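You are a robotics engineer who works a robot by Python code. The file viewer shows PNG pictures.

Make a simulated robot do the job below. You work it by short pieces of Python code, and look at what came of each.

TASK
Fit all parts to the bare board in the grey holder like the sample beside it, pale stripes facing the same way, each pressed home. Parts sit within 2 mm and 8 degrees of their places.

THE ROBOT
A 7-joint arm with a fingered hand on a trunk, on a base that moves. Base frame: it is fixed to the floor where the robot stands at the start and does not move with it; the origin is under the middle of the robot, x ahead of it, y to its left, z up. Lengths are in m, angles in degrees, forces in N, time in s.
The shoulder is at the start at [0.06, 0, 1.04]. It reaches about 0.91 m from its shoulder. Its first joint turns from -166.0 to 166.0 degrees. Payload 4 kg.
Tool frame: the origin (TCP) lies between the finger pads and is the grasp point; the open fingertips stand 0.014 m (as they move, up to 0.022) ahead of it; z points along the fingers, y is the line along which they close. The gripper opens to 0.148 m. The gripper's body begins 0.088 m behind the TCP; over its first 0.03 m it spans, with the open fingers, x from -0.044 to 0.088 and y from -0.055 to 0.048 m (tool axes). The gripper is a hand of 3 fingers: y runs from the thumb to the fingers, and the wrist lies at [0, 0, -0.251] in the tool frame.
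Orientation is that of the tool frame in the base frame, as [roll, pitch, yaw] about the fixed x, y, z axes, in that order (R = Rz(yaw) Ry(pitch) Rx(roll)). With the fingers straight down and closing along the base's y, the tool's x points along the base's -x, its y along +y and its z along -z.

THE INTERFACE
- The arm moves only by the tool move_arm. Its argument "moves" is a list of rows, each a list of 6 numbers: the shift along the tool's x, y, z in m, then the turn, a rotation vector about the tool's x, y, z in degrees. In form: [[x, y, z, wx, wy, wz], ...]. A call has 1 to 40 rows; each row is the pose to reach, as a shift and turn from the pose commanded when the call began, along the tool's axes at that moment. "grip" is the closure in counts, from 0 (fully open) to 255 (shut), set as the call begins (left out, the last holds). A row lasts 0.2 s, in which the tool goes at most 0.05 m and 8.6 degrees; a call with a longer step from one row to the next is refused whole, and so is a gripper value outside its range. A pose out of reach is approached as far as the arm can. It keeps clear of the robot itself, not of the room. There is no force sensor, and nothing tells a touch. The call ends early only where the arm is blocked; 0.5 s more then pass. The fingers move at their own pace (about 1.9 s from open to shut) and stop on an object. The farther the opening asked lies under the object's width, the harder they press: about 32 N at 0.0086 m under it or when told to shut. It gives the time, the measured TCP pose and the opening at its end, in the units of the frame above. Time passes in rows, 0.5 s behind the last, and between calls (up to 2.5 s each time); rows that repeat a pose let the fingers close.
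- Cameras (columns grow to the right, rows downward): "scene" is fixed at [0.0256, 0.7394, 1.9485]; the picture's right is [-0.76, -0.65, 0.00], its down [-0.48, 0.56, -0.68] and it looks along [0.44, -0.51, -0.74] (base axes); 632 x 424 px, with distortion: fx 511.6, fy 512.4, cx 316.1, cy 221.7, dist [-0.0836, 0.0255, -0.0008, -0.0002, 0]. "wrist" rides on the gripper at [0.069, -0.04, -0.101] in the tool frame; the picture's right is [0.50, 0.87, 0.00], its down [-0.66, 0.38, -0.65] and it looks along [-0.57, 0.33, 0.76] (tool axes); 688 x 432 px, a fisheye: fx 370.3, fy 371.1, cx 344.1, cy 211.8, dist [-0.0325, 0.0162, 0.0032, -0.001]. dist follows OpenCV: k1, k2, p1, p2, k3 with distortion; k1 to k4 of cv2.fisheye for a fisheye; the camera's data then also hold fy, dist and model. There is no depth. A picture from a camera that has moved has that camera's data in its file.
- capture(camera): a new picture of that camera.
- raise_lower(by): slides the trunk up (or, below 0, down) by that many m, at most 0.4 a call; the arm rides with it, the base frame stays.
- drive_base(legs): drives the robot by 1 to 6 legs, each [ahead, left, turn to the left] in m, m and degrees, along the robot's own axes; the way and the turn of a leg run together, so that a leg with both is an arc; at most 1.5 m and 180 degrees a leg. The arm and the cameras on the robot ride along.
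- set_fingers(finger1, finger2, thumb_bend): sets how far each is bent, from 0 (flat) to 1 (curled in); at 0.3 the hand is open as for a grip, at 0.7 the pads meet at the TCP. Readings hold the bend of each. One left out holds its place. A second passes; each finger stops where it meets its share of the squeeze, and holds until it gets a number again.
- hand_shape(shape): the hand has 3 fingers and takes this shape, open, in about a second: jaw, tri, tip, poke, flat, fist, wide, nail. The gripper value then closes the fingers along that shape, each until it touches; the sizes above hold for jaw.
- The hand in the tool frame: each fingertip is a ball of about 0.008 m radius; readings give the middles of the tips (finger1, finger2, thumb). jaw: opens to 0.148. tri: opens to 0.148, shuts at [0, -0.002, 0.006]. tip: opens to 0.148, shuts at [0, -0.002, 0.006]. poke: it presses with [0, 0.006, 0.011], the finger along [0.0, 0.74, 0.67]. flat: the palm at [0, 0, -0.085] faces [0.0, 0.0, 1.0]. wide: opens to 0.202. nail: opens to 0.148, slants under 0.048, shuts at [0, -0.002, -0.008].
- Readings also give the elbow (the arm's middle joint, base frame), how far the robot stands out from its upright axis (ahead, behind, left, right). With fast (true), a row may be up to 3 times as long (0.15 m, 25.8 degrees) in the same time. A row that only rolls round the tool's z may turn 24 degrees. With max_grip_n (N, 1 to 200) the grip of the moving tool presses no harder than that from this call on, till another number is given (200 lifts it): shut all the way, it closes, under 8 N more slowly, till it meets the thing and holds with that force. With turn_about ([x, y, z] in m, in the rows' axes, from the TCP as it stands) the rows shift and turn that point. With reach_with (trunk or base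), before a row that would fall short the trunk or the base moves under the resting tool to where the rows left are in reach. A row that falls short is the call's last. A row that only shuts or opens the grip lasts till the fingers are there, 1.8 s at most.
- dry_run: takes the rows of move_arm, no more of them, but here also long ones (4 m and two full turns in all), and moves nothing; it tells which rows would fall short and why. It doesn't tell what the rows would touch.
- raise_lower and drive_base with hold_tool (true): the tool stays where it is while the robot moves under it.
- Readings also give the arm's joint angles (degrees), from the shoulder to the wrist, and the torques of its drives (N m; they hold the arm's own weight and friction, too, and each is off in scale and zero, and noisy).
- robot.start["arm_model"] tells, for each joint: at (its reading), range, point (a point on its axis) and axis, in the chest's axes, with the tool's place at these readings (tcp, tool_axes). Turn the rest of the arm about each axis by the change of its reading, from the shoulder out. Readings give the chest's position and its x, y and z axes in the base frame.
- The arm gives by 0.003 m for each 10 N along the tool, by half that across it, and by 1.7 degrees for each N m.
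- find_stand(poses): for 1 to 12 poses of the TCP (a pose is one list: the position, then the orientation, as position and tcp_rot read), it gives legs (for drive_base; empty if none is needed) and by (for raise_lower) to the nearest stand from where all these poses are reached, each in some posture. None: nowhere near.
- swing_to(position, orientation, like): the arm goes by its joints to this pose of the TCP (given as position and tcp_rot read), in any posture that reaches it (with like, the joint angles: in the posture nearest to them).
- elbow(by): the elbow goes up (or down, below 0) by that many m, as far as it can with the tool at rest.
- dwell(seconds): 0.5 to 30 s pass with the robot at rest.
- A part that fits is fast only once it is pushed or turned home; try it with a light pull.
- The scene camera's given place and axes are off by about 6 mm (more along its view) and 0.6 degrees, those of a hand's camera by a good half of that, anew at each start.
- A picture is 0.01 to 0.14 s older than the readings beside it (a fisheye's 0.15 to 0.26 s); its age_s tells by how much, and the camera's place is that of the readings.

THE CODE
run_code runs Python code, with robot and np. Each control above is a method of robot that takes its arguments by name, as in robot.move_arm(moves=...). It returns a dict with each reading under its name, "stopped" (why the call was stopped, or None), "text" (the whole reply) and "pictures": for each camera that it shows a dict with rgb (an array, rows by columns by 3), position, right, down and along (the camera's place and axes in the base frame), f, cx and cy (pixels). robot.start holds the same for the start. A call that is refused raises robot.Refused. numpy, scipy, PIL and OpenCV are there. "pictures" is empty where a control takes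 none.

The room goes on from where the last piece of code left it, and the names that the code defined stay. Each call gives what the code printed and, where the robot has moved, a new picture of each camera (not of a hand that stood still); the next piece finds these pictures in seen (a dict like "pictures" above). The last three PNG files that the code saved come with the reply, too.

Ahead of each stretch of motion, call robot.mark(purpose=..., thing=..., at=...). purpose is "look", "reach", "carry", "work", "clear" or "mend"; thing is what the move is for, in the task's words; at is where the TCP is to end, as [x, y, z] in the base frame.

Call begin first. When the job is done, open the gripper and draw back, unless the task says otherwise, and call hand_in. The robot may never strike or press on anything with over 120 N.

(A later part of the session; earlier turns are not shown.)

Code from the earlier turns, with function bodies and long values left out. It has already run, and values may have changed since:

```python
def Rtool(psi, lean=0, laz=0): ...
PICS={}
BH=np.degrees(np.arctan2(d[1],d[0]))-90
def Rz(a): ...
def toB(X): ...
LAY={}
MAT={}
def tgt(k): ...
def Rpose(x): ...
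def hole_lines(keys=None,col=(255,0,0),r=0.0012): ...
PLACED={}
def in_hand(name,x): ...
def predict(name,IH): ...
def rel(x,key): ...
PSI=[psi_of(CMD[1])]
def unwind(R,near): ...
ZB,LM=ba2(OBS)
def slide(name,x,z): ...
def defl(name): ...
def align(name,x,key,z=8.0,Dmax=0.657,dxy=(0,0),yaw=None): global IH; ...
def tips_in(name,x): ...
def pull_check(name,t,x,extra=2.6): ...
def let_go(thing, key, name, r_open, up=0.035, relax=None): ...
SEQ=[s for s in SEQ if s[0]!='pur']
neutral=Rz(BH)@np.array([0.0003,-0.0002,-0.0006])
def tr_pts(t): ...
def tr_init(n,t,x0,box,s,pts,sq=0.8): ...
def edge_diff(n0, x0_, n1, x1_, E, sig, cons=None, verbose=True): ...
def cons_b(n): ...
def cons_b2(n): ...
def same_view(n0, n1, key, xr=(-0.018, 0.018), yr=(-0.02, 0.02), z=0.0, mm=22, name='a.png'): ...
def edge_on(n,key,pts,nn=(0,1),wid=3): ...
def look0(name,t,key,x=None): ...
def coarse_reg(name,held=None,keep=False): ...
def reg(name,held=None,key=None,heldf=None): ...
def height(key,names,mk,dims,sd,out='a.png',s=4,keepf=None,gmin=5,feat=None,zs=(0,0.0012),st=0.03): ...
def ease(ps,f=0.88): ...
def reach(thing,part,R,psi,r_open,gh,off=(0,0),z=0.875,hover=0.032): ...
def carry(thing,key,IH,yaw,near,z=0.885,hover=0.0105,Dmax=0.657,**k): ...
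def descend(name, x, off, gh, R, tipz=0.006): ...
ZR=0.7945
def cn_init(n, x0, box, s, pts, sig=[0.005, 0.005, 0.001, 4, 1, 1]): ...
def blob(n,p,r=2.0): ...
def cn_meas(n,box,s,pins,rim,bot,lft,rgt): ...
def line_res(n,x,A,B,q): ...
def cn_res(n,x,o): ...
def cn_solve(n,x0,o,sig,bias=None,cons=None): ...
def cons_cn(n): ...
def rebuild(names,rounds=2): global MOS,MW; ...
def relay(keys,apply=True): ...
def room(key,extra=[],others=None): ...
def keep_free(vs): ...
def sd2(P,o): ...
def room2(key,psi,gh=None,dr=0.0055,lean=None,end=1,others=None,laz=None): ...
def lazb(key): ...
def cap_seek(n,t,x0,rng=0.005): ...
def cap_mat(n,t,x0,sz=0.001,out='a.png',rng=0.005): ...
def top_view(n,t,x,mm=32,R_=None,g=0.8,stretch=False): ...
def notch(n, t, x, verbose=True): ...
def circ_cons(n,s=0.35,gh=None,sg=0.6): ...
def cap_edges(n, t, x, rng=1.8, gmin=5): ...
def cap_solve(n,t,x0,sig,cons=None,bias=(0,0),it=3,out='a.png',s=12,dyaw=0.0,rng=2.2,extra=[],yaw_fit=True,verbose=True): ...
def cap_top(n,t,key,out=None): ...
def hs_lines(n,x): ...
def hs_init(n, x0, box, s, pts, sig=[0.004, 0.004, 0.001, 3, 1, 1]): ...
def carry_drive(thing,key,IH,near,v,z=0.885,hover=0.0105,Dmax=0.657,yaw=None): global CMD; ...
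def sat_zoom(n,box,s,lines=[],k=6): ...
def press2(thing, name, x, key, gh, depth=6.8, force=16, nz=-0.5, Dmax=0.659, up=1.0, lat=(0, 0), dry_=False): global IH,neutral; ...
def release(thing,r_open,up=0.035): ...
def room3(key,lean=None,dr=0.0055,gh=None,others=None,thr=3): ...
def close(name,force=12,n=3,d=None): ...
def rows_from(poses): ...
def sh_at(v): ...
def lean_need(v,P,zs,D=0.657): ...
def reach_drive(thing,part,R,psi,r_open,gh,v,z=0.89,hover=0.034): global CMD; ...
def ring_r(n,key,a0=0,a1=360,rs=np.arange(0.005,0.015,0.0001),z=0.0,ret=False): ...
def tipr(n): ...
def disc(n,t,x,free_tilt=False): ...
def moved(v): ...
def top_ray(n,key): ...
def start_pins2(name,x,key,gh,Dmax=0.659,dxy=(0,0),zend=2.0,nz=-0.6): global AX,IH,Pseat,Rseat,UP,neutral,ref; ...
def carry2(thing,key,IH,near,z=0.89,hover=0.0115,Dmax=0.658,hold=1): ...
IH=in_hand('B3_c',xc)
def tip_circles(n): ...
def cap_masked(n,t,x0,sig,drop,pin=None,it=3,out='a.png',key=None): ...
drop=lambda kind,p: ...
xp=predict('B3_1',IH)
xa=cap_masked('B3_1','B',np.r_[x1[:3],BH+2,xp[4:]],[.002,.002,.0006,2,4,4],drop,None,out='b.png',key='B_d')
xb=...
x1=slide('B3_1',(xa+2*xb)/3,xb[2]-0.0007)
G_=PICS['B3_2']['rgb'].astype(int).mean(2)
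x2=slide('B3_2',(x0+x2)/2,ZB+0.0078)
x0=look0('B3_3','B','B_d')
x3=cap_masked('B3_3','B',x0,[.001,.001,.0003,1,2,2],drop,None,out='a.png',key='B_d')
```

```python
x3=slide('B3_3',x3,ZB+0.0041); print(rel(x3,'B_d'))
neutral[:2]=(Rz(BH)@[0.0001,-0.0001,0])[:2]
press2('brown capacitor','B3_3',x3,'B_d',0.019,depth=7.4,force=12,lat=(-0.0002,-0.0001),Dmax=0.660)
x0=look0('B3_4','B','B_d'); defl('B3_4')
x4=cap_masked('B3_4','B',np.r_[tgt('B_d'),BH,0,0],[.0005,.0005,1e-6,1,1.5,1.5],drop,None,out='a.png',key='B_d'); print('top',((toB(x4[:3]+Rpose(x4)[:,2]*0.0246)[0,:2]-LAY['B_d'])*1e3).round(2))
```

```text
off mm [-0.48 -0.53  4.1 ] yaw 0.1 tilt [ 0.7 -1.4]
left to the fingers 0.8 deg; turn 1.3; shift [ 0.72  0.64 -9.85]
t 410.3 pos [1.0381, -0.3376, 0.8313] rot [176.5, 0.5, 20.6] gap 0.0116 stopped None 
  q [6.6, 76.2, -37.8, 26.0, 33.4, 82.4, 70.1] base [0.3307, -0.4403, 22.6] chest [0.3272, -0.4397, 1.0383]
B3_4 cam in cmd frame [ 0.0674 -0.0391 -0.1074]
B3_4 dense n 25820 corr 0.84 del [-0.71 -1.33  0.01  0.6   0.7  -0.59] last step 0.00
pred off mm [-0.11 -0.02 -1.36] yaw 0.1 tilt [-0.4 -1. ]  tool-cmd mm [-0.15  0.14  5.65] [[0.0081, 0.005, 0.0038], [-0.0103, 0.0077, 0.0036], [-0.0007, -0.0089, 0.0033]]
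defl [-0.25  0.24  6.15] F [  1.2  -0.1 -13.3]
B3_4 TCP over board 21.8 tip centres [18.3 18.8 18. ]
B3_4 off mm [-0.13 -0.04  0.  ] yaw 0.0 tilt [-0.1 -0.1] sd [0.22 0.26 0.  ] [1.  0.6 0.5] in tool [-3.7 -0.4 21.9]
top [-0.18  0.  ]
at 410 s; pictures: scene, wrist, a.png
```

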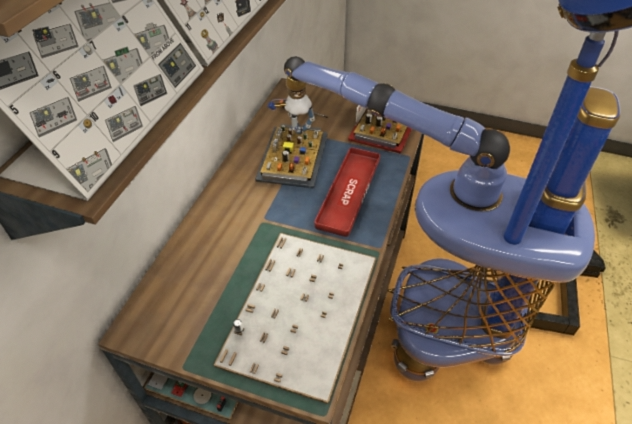

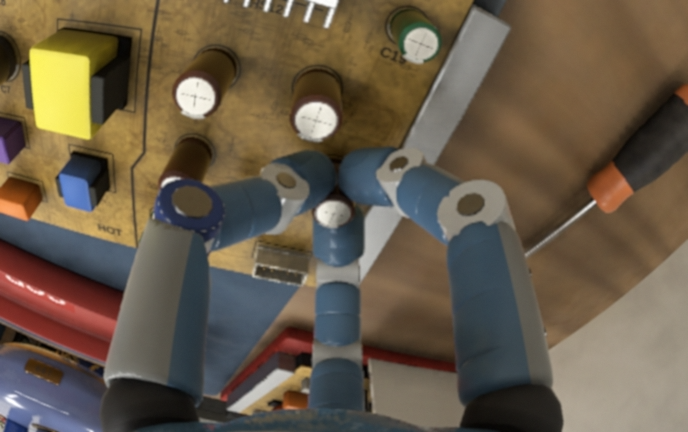

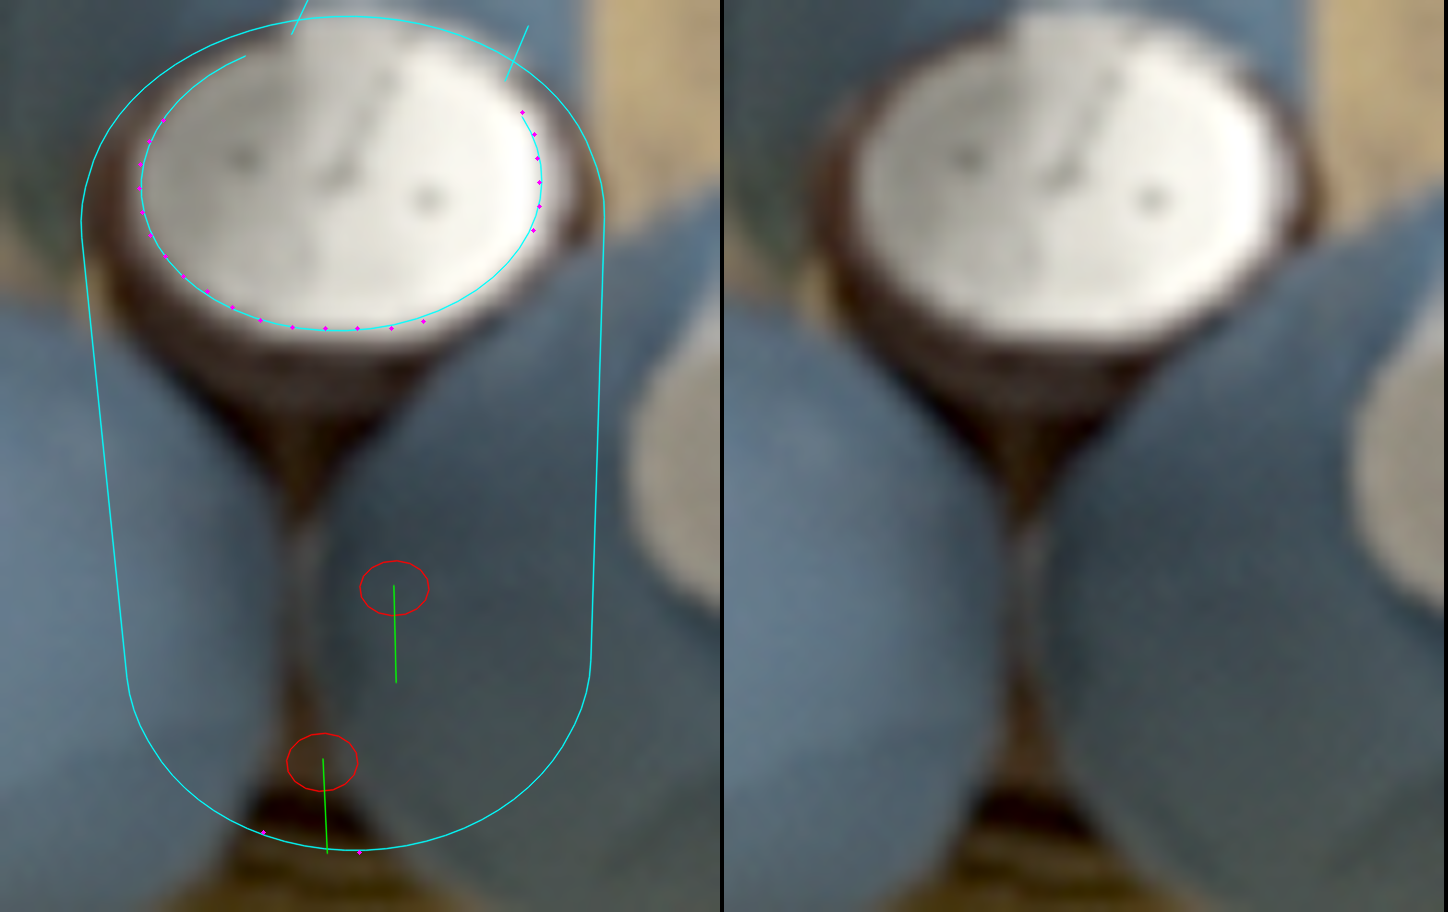

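```python
xs=np.r_[tgt('B_d'),BH,0,0]
rose,n=pull_check('B3_4','B',xs,extra=2.3)
xu=cap_masked(n,'B',xs,[.0005,.0005,1e-6,1,1.5,1.5],drop,None,out='a.png',key='B_d'); print('top',((toB(xu[:3]+Rpose(xu)[:,2]*0.0246)[0,:2]-LAY['B_d'])*1e3).round(2))
```

```text
B3_4u cam in cmd frame [ 0.0692 -0.0387 -0.0982]
B3_4u dense n 26040 corr 0.83 del [-1.6   0.48 -0.76  0.12  0.9   0.92] last step 0.00
rose 1.04
defl [-0.03  0.03 -1.26] F [0.9 0.6 2.4]
B3_4u TCP over board 22.9 tip centres [17.5 19.8 19.1]
B3_4u off mm [-0.25 -0.15  0.  ] yaw -0.0 tilt [-1.   0.7] sd [0.15 0.19 0.  ] [1.  0.5 0.3] in tool [-3.8 -0.4 22.9]
top [0.04 0.26]
at 411 s; pictures: scene, wrist, a.png
```

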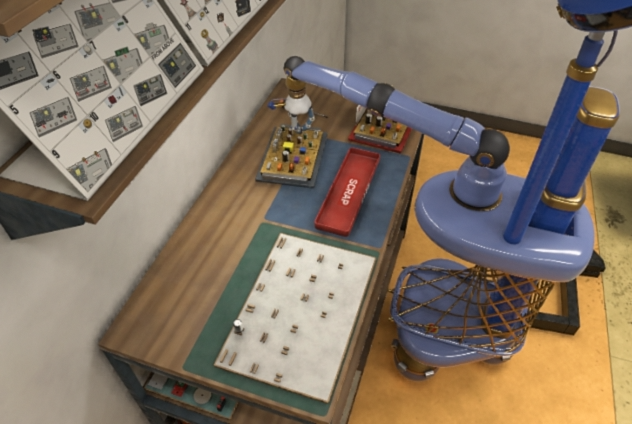

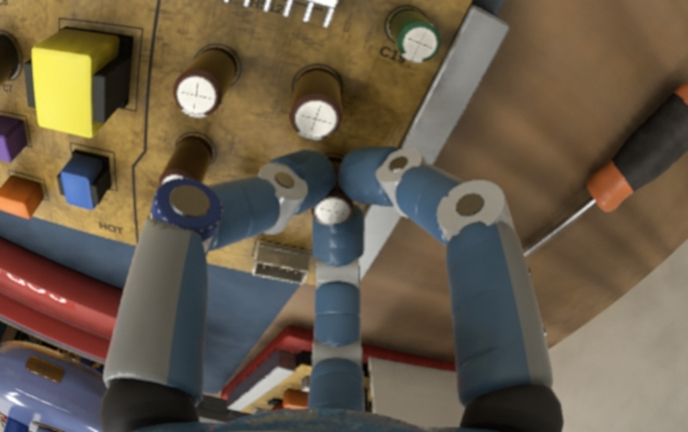

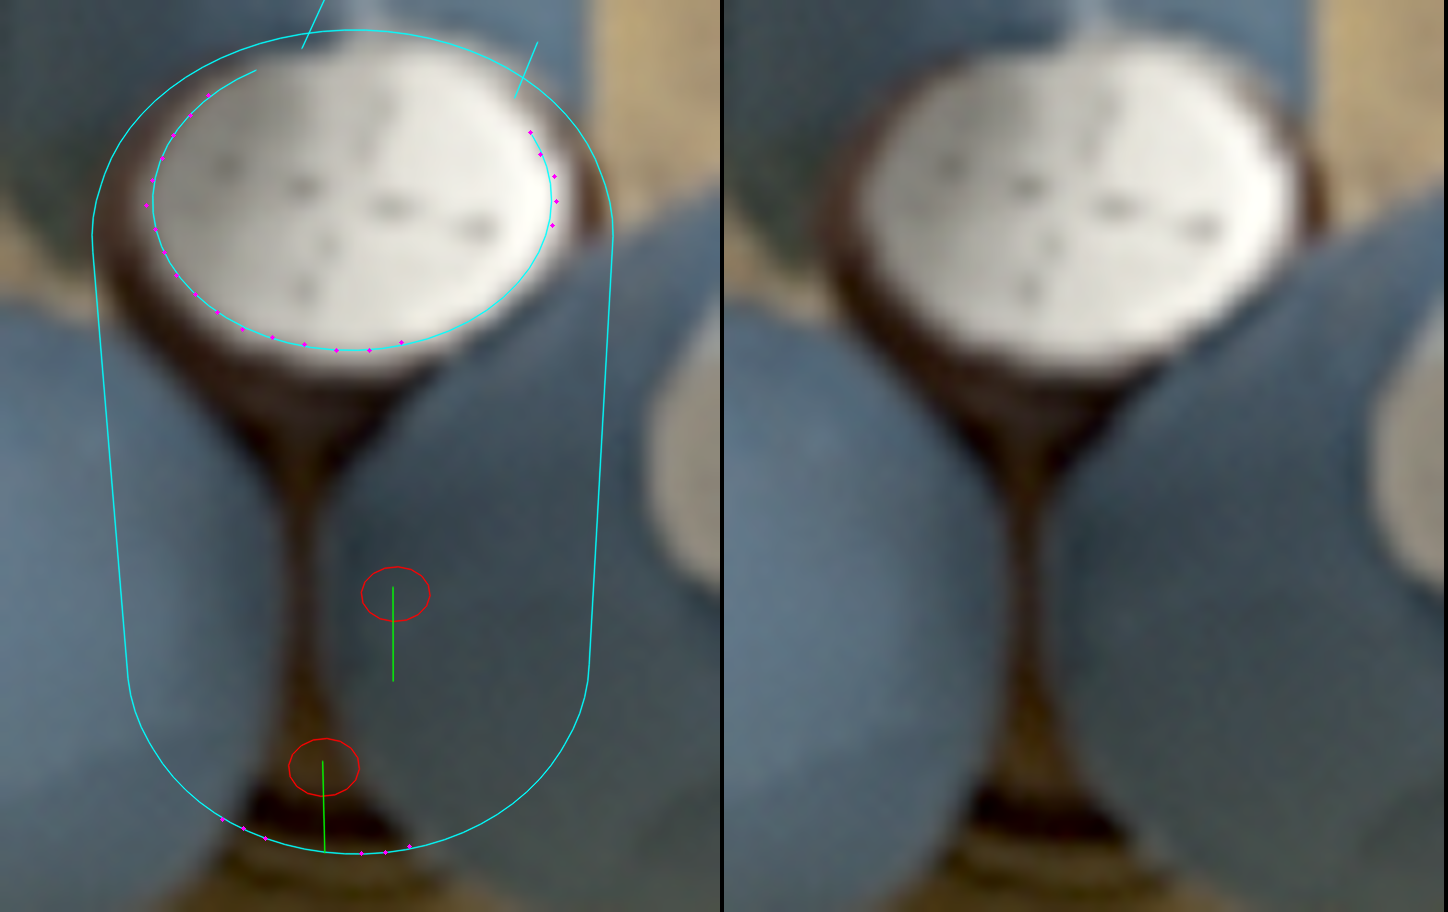

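```python
c_=room2('B_d',PSI[0]-BH,gh=0.018,dr=0.0115,lean=0,laz=0,others=list(PLACED)); print({k:round(v,1) for k,v in c_.items() if v<14},PSI[0]-BH)
assert min(c_.values())>2
m=let_go('brown capacitor','B_d','B3_4',0.022,up=0.043,relax=n)
cap_top(m,'B','B_d',out='a.png')
for k in('B_d','B_c','B_b','B_a','G_far'): print(k,np.round(top_ray(m,k)[:2],2).tolist())
```

```text
{'G_mid': 10.9, 'B_c': 10.8} -188.3971705504952
t 414.4 pos [1.0378, -0.337, 0.8745] rot [176.1, -0.9, 20.7] gap 0.0267 stopped None 
  q [5.5, 71.0, -38.0, 29.3, 32.3, 83.2, 69.3] base [0.3307, -0.4403, 22.6] chest [0.3289, -0.4392, 1.0377]
B3_r cam in cmd frame [ 0.07   -0.0394 -0.1002]
B3_r dense n 35322 corr 0.85 del [-1.06  0.07  1.58  1.11 -2.68 -2.07] last step 0.01
B3_r foot [-0.21  0.01] top [0.16 0.13]
B_d [[0.2, 0.14], [-0.59, -0.22]]
B_c [[-0.04, 0.07], [-0.63, 0.18]]
B_b [[0.08, 0.07], [-0.35, -0.1]]
B_a [[0.29, 0.13], [-0.36, 0.16]]
G_far [[-0.2, -0.07], [-0.12, -0.24]]
at 414 s; pictures: scene, wrist, a.png
```

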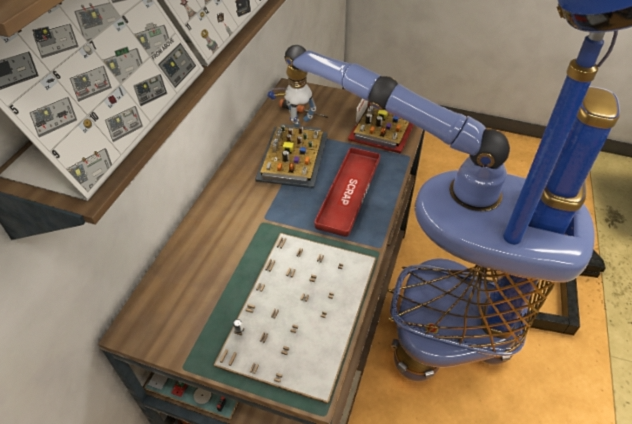

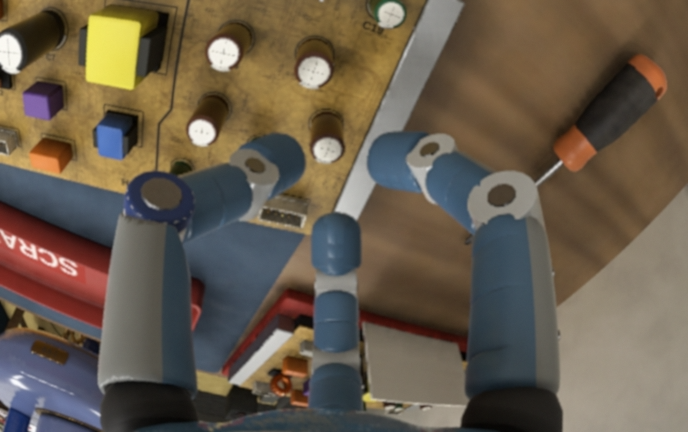

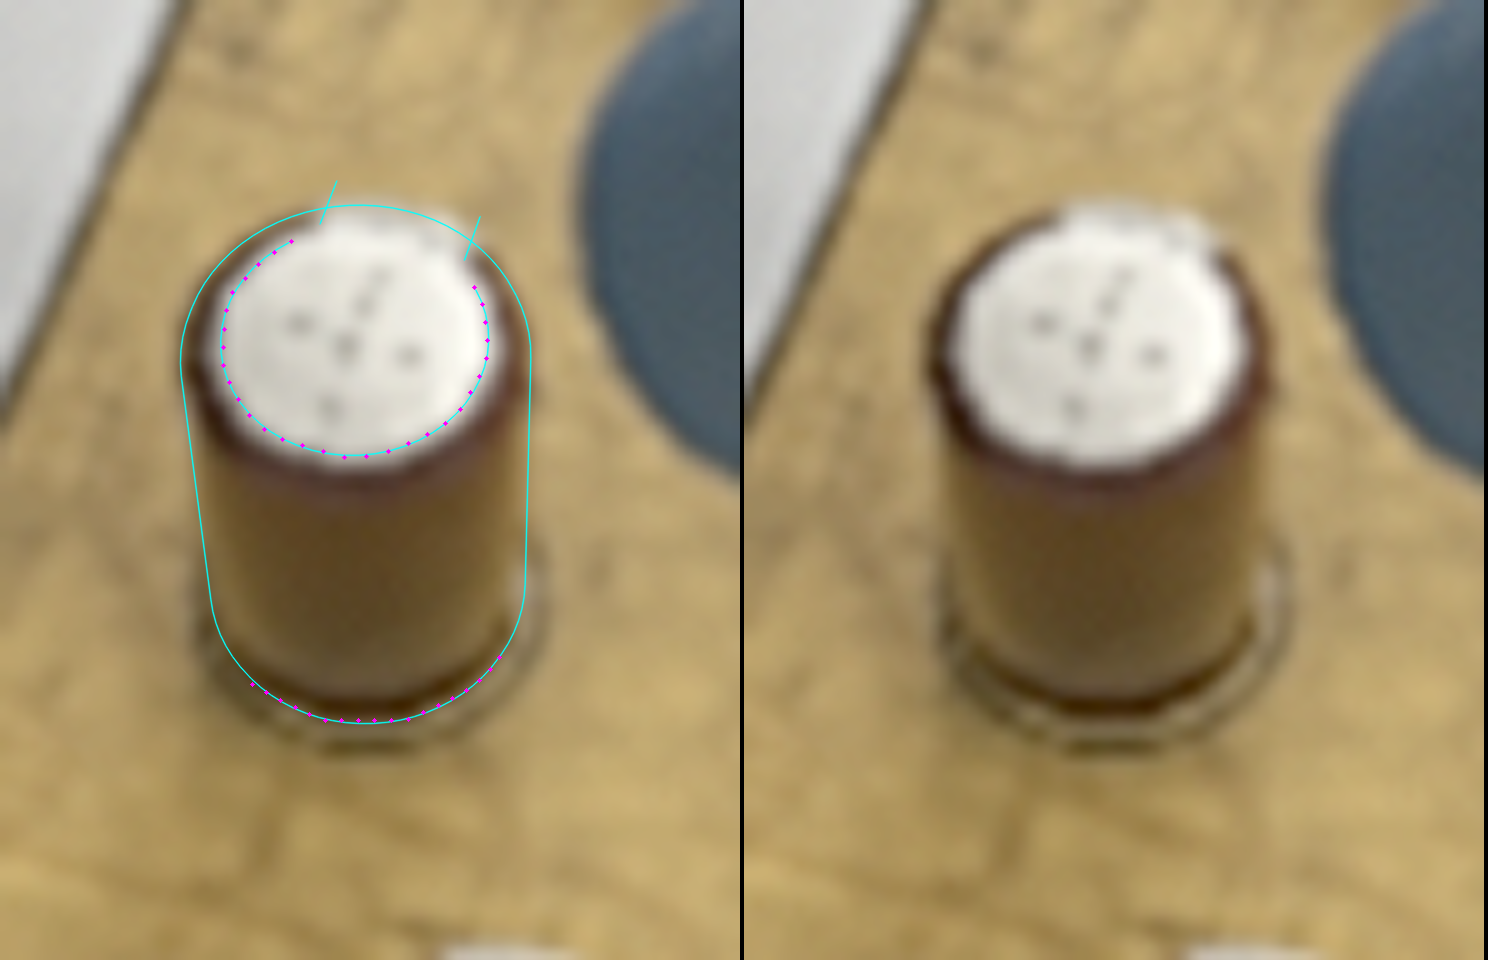

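```python
ln_,az_,_=lean_need(-0.532,tgt('K_far'),(0.838,0.858)); print(ln_,az_)
Rk=Rz(22-BH)@Rtool(BH-41,ln_+0.3,az_); psiK=unwind(Rk,-19)
reach_drive('black capacitor','K2',Rk,psiK,0.0245,0.029,-0.318,z=0.888,hover=0.033)
xh=cap_solve('K2_h','K',cap_seek('K2_h','K',np.r_[MAT['K2'][:2],ZR,22,0,0],0.008),[.002,.002,1e-6,0,.3,.3])
```

```text
4.0 21
t 418.6 pos [0.7056, 0.1621, 0.8636] rot [178.0, 3.8, 160.7] gap 0.0318 stopped None 
  q [-43.0, 68.2, -13.0, 31.9, 8.8, 77.9, -11.4] base [0.3307, -0.4403, 22.6] chest [0.3286, -0.4383, 1.0386]
t 421.0 pos [0.6222, 0.3601, 0.8641] rot [177.8, 3.7, 161.0] gap 0.0318 stopped None 
  q [-43.0, 67.9, -12.9, 32.5, 8.9, 77.4, -11.7] base [0.2462, -0.2448, 22.7] chest [0.246, -0.2427, 1.0389]
base uv [ 0.1333 -0.3188  1.0389] 22.71859140467017 [0.643, 0.292, 0.475, 0.325]
cmd [0.6223 0.3585 0.8627] res 0.0004 vs CMD mm [-0.03  0.25  0.23] [ 0.02 -0.    0.04]
K2_h cam in cmd frame [ 0.0678 -0.039  -0.1008]
K2_h notch centre, width [[0.0, 9.14, 2.28, -1.98], [0.0, 9.46, 2.5, -2.26]]
K2_h [ 0.6231  0.359   0.7945 22.375  -0.0802  0.2872] sd [0.08 0.11 0.  ] [0.2 0.2] edges (n, bias, sd) [(30, 0.08, 0.11), (19, 0.06, 0.32)] in tool [ 4.5 -3.1 68.2]
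tips in part [[-7.0, 23.1, 61.9], [24.4, -4.2, 64.8], [-15.2, -17.2, 61.7]]
at 421 s; pictures: scene, wrist, a.png
```

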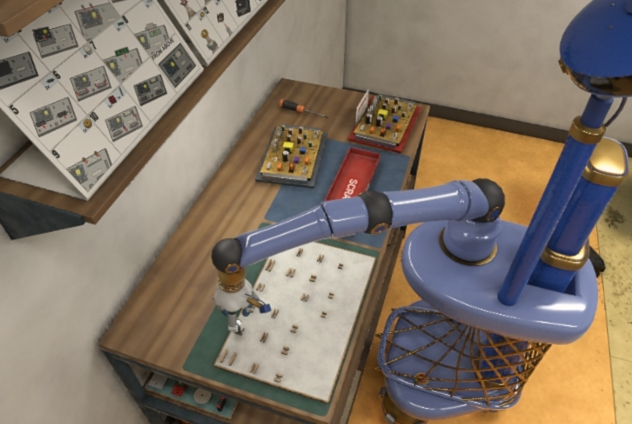

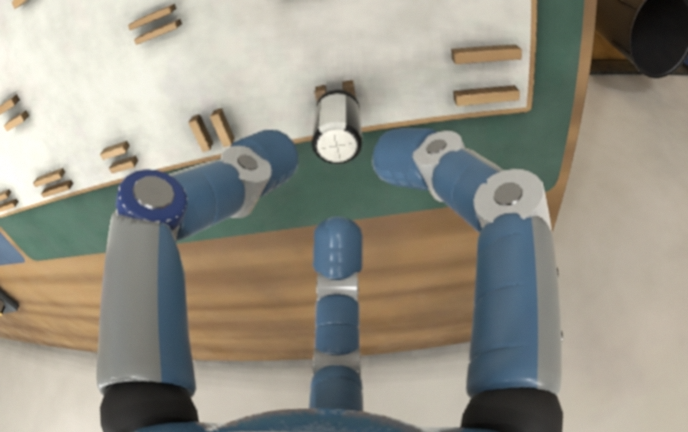

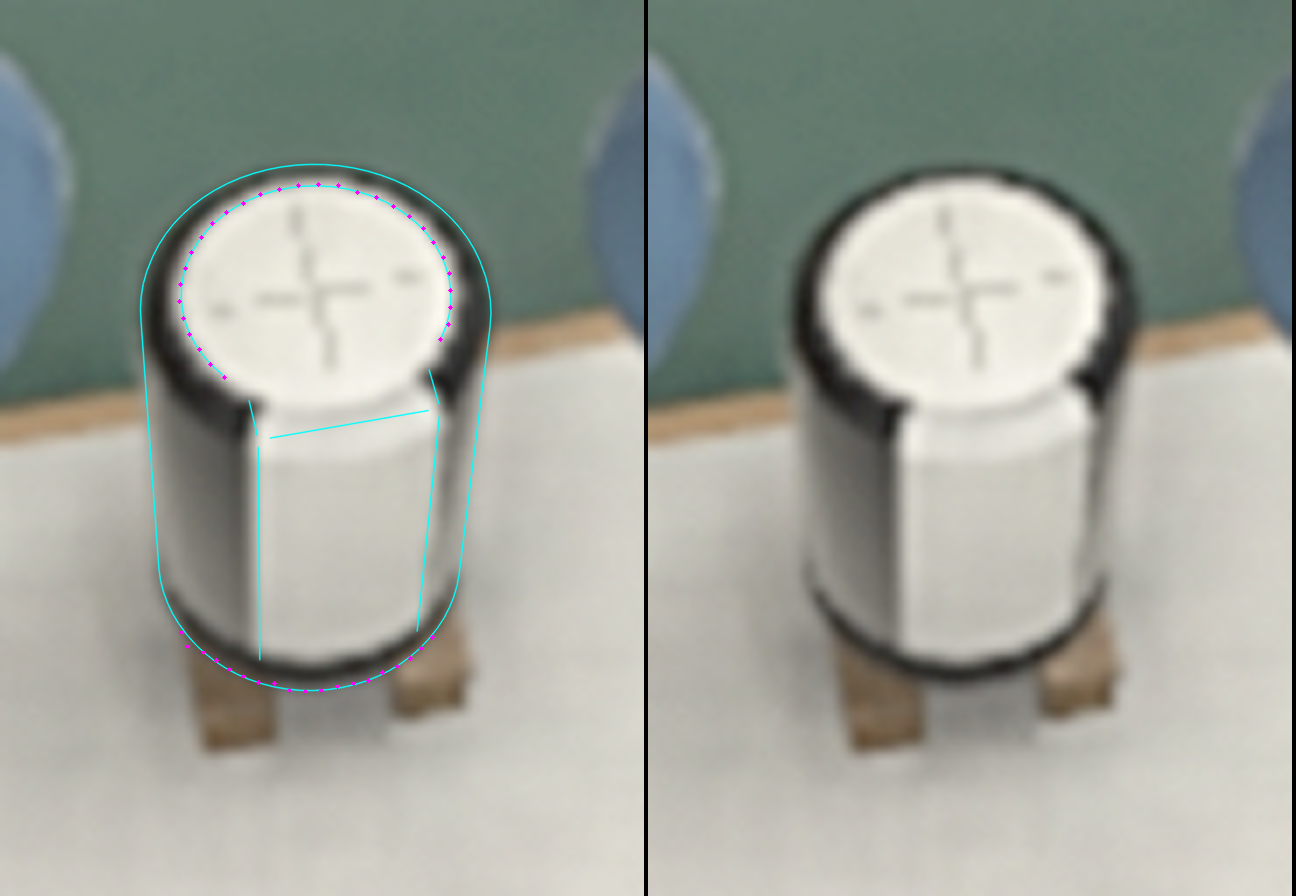

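```python
descend('K2_h',xh,(0,0),0.029,Rk)
xg=cap_solve('K2_g','K',cap_seek('K2_g','K',xh,0.004),[.002,.002,.001,0,.3,.3])
```

```text
correction mm [ -0.7  -0.5 -33.5]
K2_g cam in cmd frame [ 0.0683 -0.0398 -0.1002]
K2_g notch centre, width [[-0.25, 9.47, 2.02, -2.38], [-0.25, 9.66, 2.34, -2.46]]
K2_g [ 0.6209  0.3593  0.7936 22.375   0.0435  0.2578] sd [0.16 0.09 0.24] [0.2 0.2] edges (n, bias, sd) [(30, 0.0, 0.09), (17, 0.02, 0.18)] in tool [ 3.3 -0.8 34.8]
tips in part [[-6.7, 21.7, 28.3], [24.8, -5.5, 31.2], [-14.9, -18.6, 28.2]]
at 422 s; pictures: scene, wrist, a.png
```

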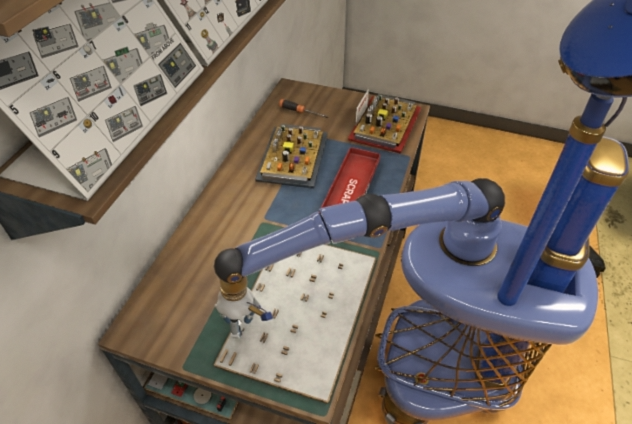

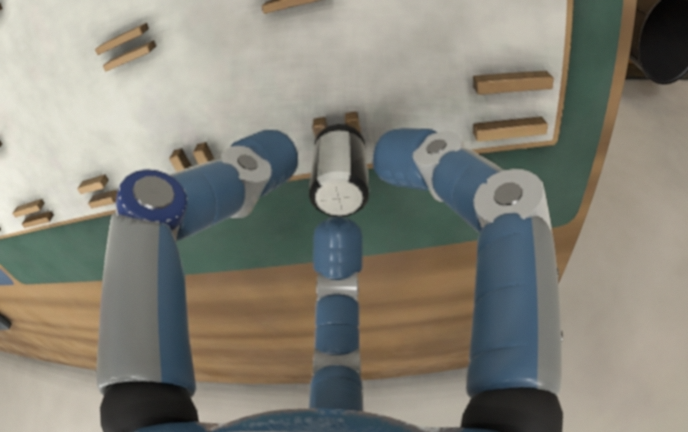

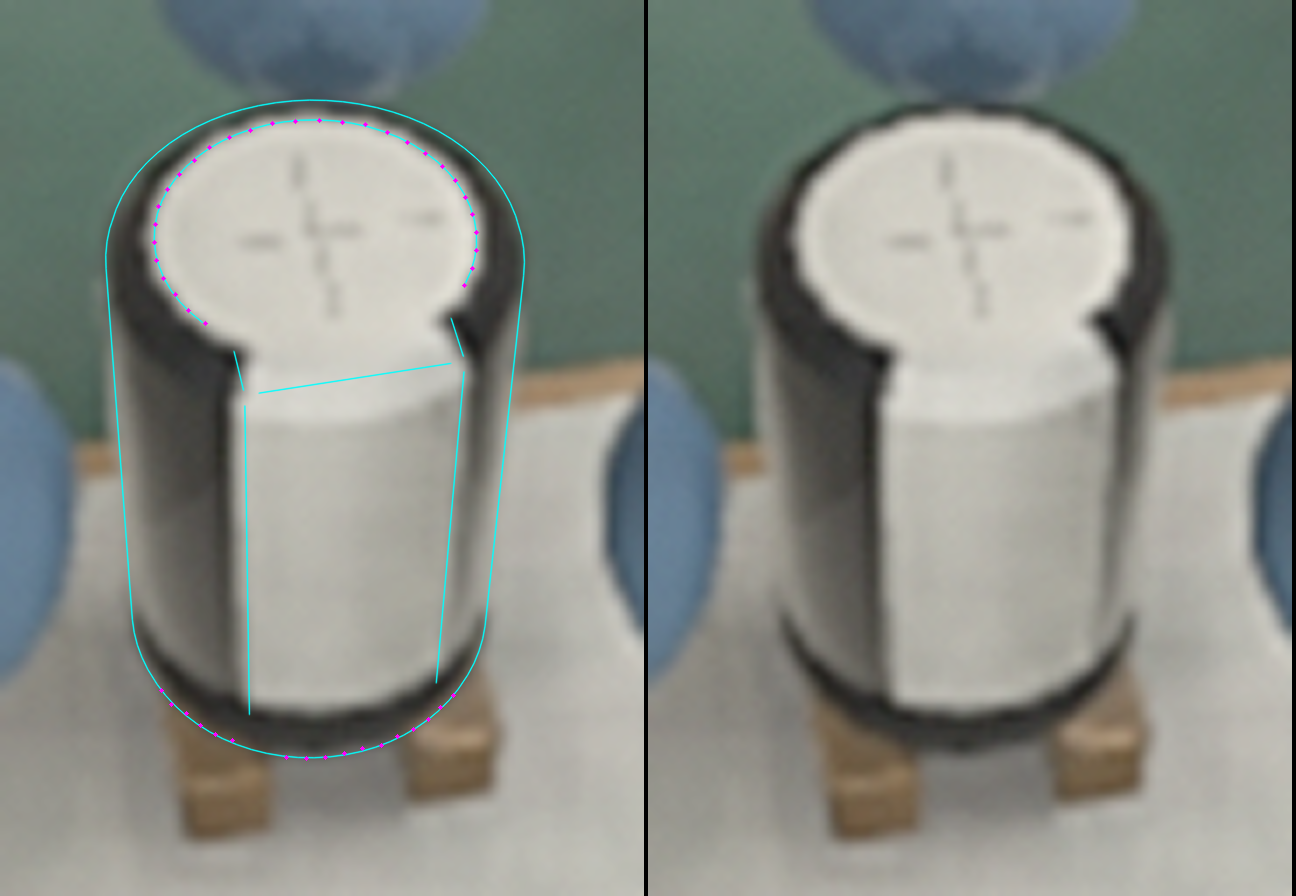

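```python
close('K2_c',force=12,n=3,d=Rz(22.4)@[-0.0010,0.0007,0])
xc=cap_solve('K2_c','K',cap_seek('K2_c','K',xg,0.003),[.002,.002,.0005,0,3,3])
```

```text
t 423.6 pos [0.6211, 0.3575, 0.8295] rot [177.8, 3.7, 161.0] gap 0.0161 stopped None 
  q [-43.4, 69.1, -12.5, 36.1, 8.8, 72.6, -11.7] base [0.2463, -0.245, 22.7] chest [0.246, -0.2429, 1.0389]
K2_c cam in cmd frame [ 0.0682 -0.0404 -0.0995]
[[0.0154, 0.0092, 0.0066], [-0.0147, 0.0091, 0.0059], [0.0, -0.0153, 0.0063]]
K2_c notch centre, width [[0.25, 9.34, 2.44, -2.36], [0.0, 9.59, 2.53, -2.33]]
K2_c [ 0.6214  0.3596  0.7941 19.125   0.3708 -0.7356] sd [0.17 0.11 0.28] [0.2 0.3] edges (n, bias, sd) [(30, 0.04, 0.13), (19, -0.0, 0.33)] in tool [ 2.1  0.  34. ]
tips in part [[-6.5, 15.7, 26.9], [17.0, -2.9, 29.2], [-9.5, -13.0, 27.3]]
at 424 s; pictures: scene, wrist, a.png
```

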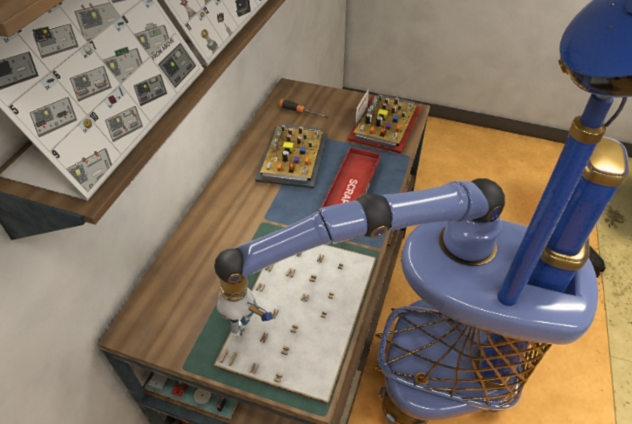

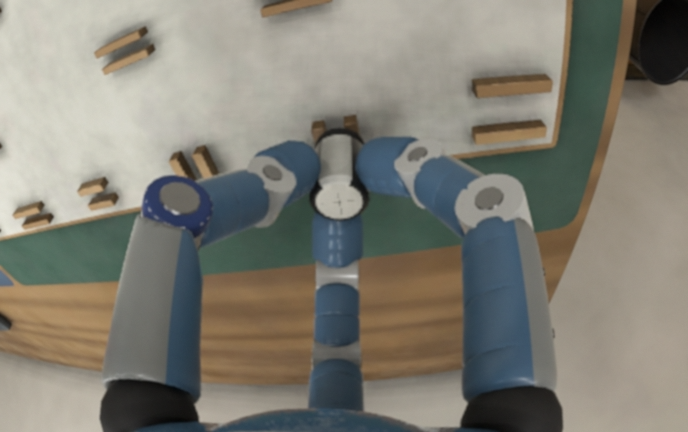

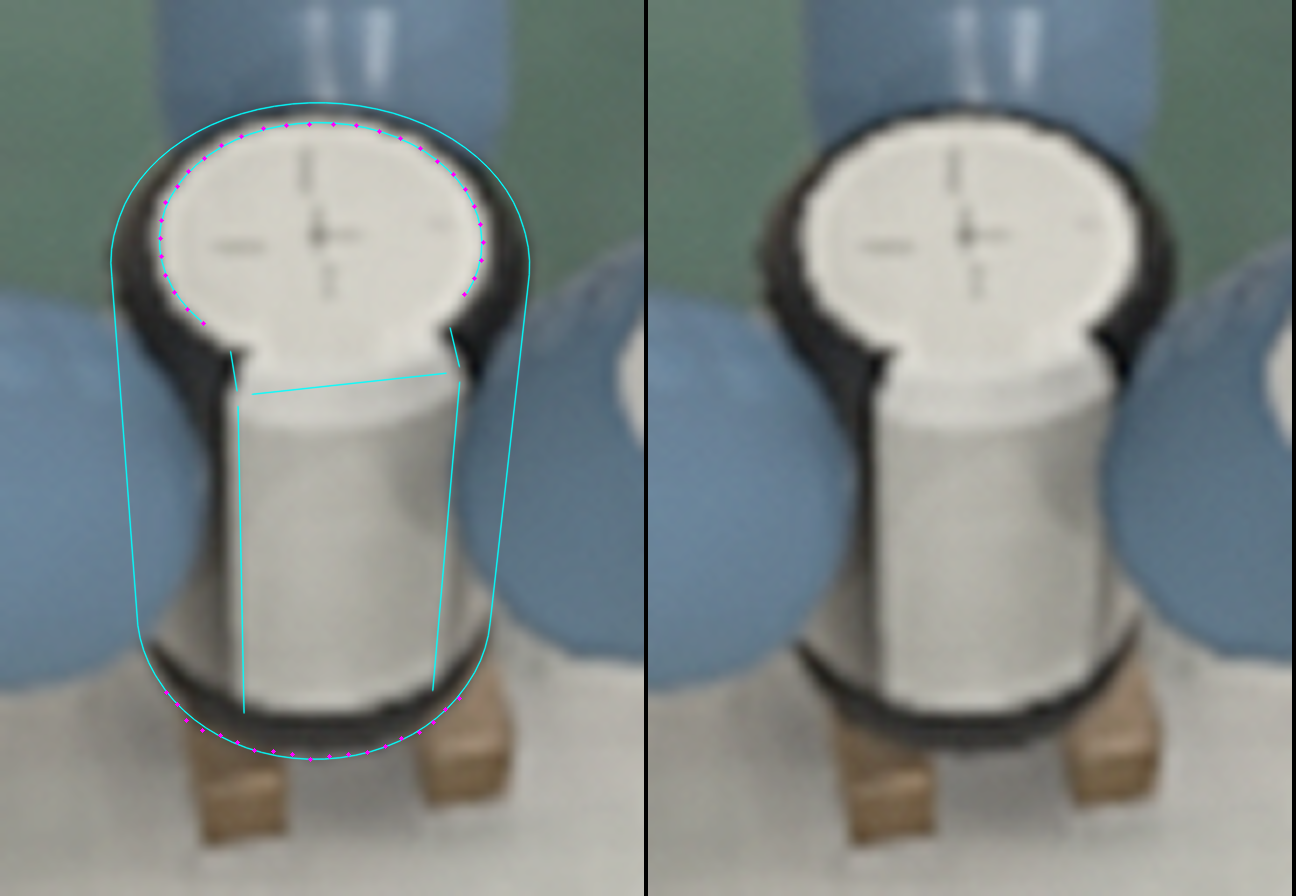

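```python
IH=in_hand('K2_c',xc); SEQ.append(('K2','K_far'))
carry_drive('black capacitor','K_far',IH,-7,-0.531,z=0.893,Dmax=0.658)
x0=look0('K2_1','K','K_far')
x1=cap_solve('K2_1','K',cap_seek('K2_1','K',x0,0.002),[.001,.001,.0004,0,2,2],extra=hole_lines(['K_far'])); print(rel(x1,'K_far'))
print(np.round(top_ray('K2_1','K_near')[:2],2).tolist())
```

```text
tilt 1.4000000000000001 lean 5.0
t 428.8 pos [1.008, -0.1747, 0.8941] rot [178.1, 4.5, 173.1] gap 0.0161 stopped None 
  q [-1.1, 66.3, -10.3, 30.0, 9.3, 79.1, -64.5] base [0.3256, -0.4374, 22.4] chest [0.3275, -0.439, 1.0385]
base uv [ 0.1327 -0.5314  1.0385] 22.687739944520537 [0.785, 0.292, 0.335, 0.282]
cmd [ 1.0071 -0.1745  0.8936] res 0.0003 vs CMD mm [1.3  0.87 0.63] [-0.31 -0.05 -0.13]
tilt 0.2
t 430.1 pos [1.0075, -0.1733, 0.853] rot [178.0, 3.3, 173.1] gap 0.0161 stopped None 
  q [-0.8, 70.4, -9.6, 29.1, 9.5, 77.1, -64.5] base [0.3253, -0.4369, 22.4] chest [0.3272, -0.4372, 1.0393]
K2_1 cam in cmd frame [ 0.0695 -0.0398 -0.0997]
K2_1 dense n 34734 corr 0.90 del [ 0.5   1.23 -0.15 -1.11 -0.21  0.23] last step 0.00
pred off mm [ 0.73  1.56 10.66] yaw -0.1 tilt [ 0.1 -0.3]  tool-cmd mm [0.68 1.46 0.15] [[0.0151, 0.0089, 0.0045], [-0.0143, 0.0096, 0.0058], [0.0, -0.0153, 0.0063]]
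K2_1 notch centre, width [[0.0, 9.27, 3.15, -3.11], [0.25, 9.52, 3.5, -3.28]]
K2_1 [ 1.0078 -0.171   0.8185 30.4084 -0.1714  0.2374] sd [0.16 0.13 0.24] [0.3 0.3] edges (n, bias, sd) [(30, -0.01, 0.11), (15, -0.01, 0.43)] in tool [ 2.   0.1 34.2]
tips in part [[-7.2, 15.2, 29.1], [16.6, -2.1, 29.7], [-9.7, -13.2, 27.3]]
off mm [ 0.83  1.55 10.51] yaw -0.9 tilt [-0.   0.3]
[[0.56, -0.07], [0.44, -0.14]]
at 430 s; pictures: scene, wrist, a.png
```

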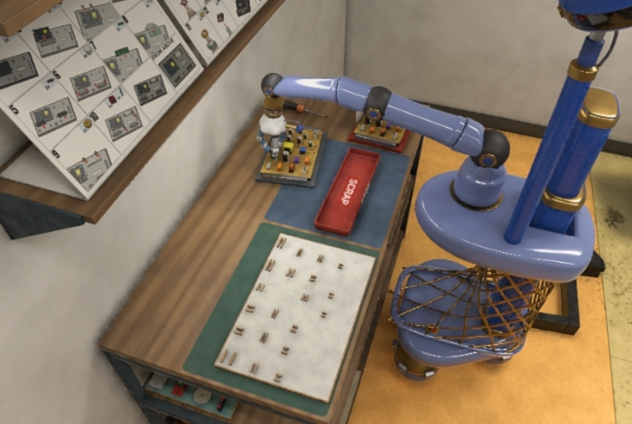

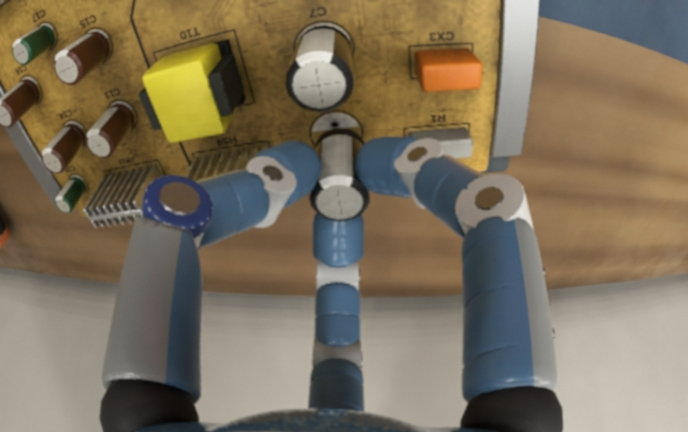

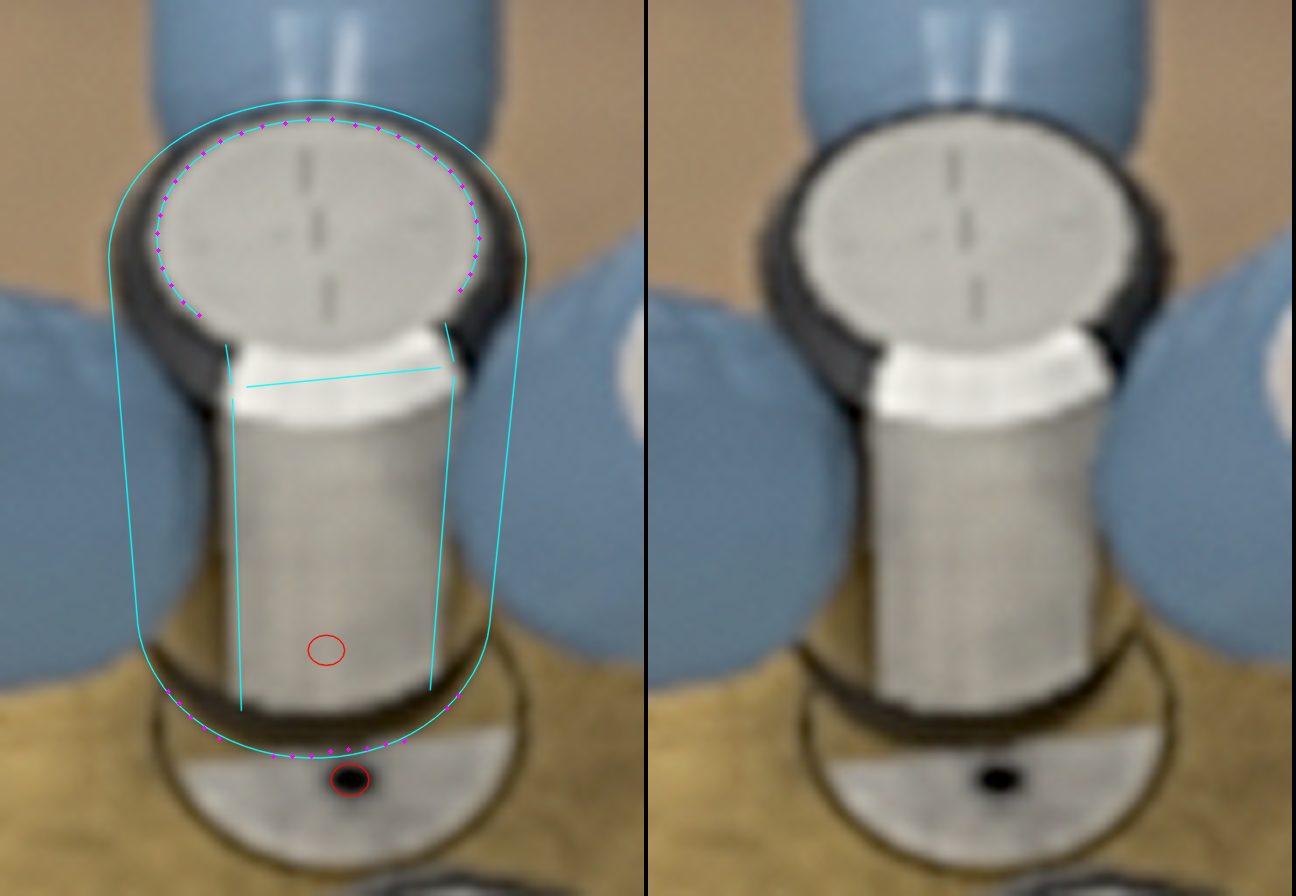

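```python
start_pins2('K2_1',x1,'K_far',0.029,dxy=(0.0003,0.0))
x0=look0('K2_2','K','K_far'); defl('K2_2')
x2=cap_solve('K2_2','K',x0,[.001,.001,.0004,0,2,2],extra=hole_lines(['K_far'])); print(rel(x2,'K_far'))
```

```text
part tilt for reach 0.0 hand lean 4.1
t 431.6 pos [1.0075, -0.1756, 0.8477] rot [177.9, 3.4, 174.2] gap 0.0169 stopped None 
  q [-0.7, 70.1, -9.4, 30.8, 9.4, 75.6, -65.8] base [0.3254, -0.4369, 22.4] chest [0.3268, -0.4374, 1.0393]
K2_2 cam in cmd frame [ 0.0683 -0.0398 -0.1029]
K2_2 dense n 32043 corr 0.89 del [ 0.66 -0.7   0.74 -1.54 -0.8  -0.88] last step 0.02
pred off mm [-0.18 -0.37  3.66] yaw 0.1 tilt [-0.1  0.2]  tool-cmd mm [0.33 1.13 1.06] [[0.0147, 0.0072, 0.0049], [-0.0143, 0.008, 0.0064], [0.0, -0.0153, 0.0063]]
defl [-0.35 -0.33  1.66] F [ 1.1 -0.1 -5.4]
K2_2 TCP over board 37.8 tip centres [32.3 32.6 31. ]
K2_2 notch centre, width [[0.25, 9.34, 2.8, -2.63], [0.0, 9.59, 3.16, -2.8]]
K2_2 [ 1.0077 -0.173   0.8121 31.2648  0.0531  0.7596] sd [0.16 0.11 0.27] [0.2 0.3] edges (n, bias, sd) [(30, 0.04, 0.14), (19, -0.05, 0.21)] in tool [ 2.2  0.2 33.7]
tips in part [[-8.1, 13.6, 28.0], [15.6, -3.3, 28.7], [-9.8, -13.3, 26.9]]
off mm [-0.25 -0.13  4.1 ] yaw -0.0 tilt [0.4 0.6]
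at 432 s; pictures: scene, wrist, a.png
```

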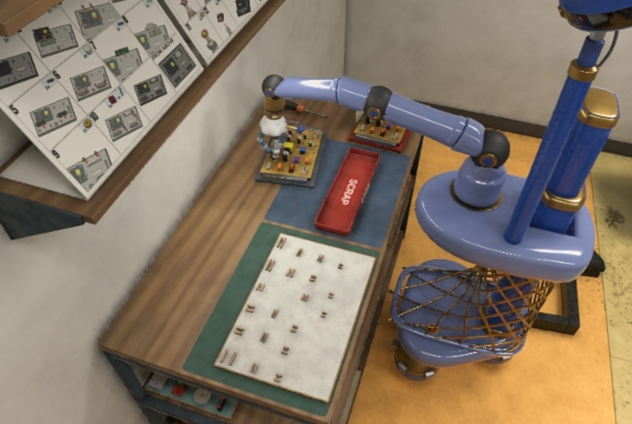

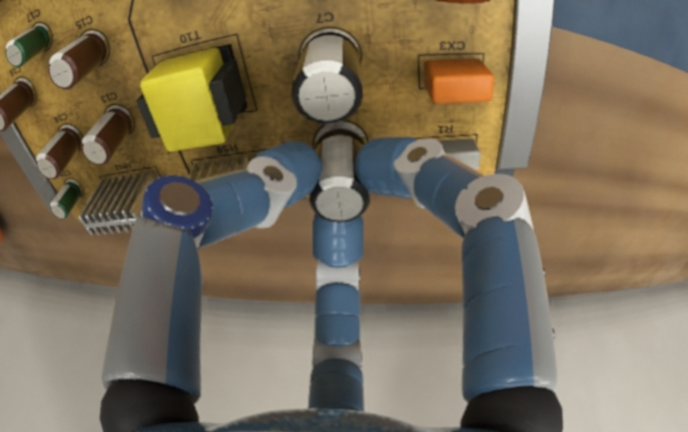

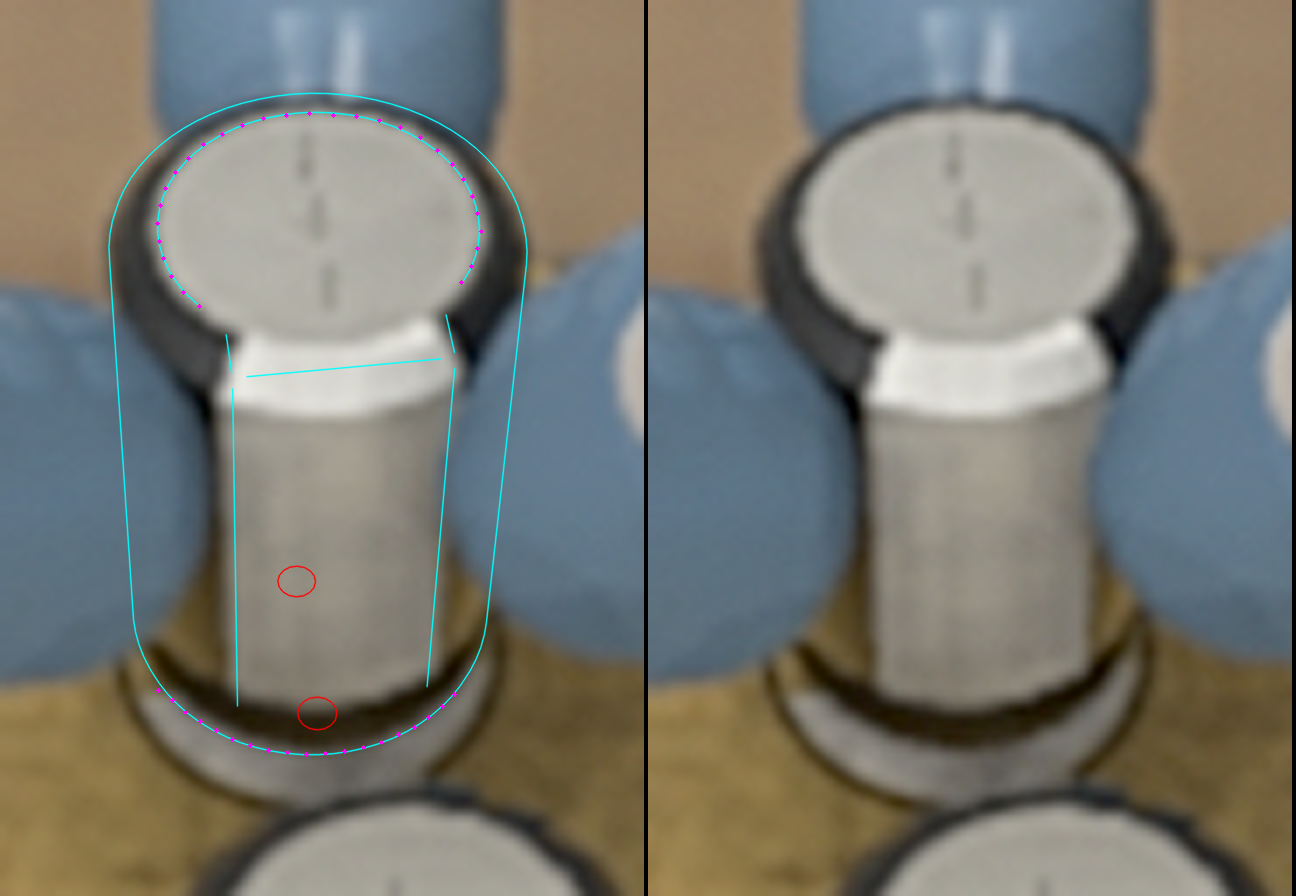

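```python
neutral[:2]=(Rz(BH)@[0.00035,0.0011,0])[:2]
press2('black capacitor','K2_2',slide('K2_2',x2,ZB+0.0039),'K_far',0.029,depth=8.4,force=18,lat=(0.0003,0.0),Dmax=0.660)
x0=look0('K2_3','K','K_far'); defl('K2_3')
x3=cap_top('K2_3','K','K_far',out='a.png'); print(in_hand('K2_3',x3)[0]*1e3, rel(disc('K2_3','K',x3)[0],'K_far'))
for k in('K_far','K_near'): r_=top_ray('K2_3',k); print(k,np.round(r_[:2],2).tolist(),rel(r_[2],k))
```

```text
left to the fingers 0.0 deg; turn 0.8; shift [  0.02   0.44 -10.74]
t 432.9 pos [1.008, -0.1745, 0.8419] rot [177.8, 4.5, 173.9] gap 0.0179 stopped None 
  q [-1.1, 68.3, -9.4, 35.4, 9.2, 71.7, -66.1] base [0.3254, -0.4369, 22.4] chest [0.3257, -0.4379, 1.0397]
K2_3 cam in cmd frame [ 0.0685 -0.0397 -0.107 ]
K2_3 dense n 30161 corr 0.89 del [ 0.04 -0.23  0.16 -0.44 -0.86  0.27] last step 0.00
pred off mm [ 0.57 -0.51 -1.39] yaw 0.0 tilt [-0.1 -0.4]  tool-cmd mm [0.37 0.63 6.61] [[0.0133, 0.0072, 0.0052], [-0.0131, 0.0089, 0.0049], [-0.0009, -0.0137, 0.0056]]
defl [ 0.02 -0.47  7.11] F [  0.9  -0.3 -15.4]
K2_3 TCP over board 32.5 tip centres [26.6 29.1 26.5]
K2_3 foot [ 0.48 -0.18] top [ 0.48 -0.18]
[ 2.1977  0.5764 32.5218] off mm [ 0.4  -0.17  0.08] yaw 0.0 tilt [ 0. -0.]
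K_far [[0.47, -0.18], [0.98, -0.14]] off mm [ 0.4  -0.17  0.06] yaw 0.0 tilt [0. 0.]
K_near [[0.64, -0.08], [0.54, -0.13]] off mm [ 0.37 -0.01  0.51] yaw 0.0 tilt [0. 0.]
at 433 s; pictures: scene, wrist, a.png
```

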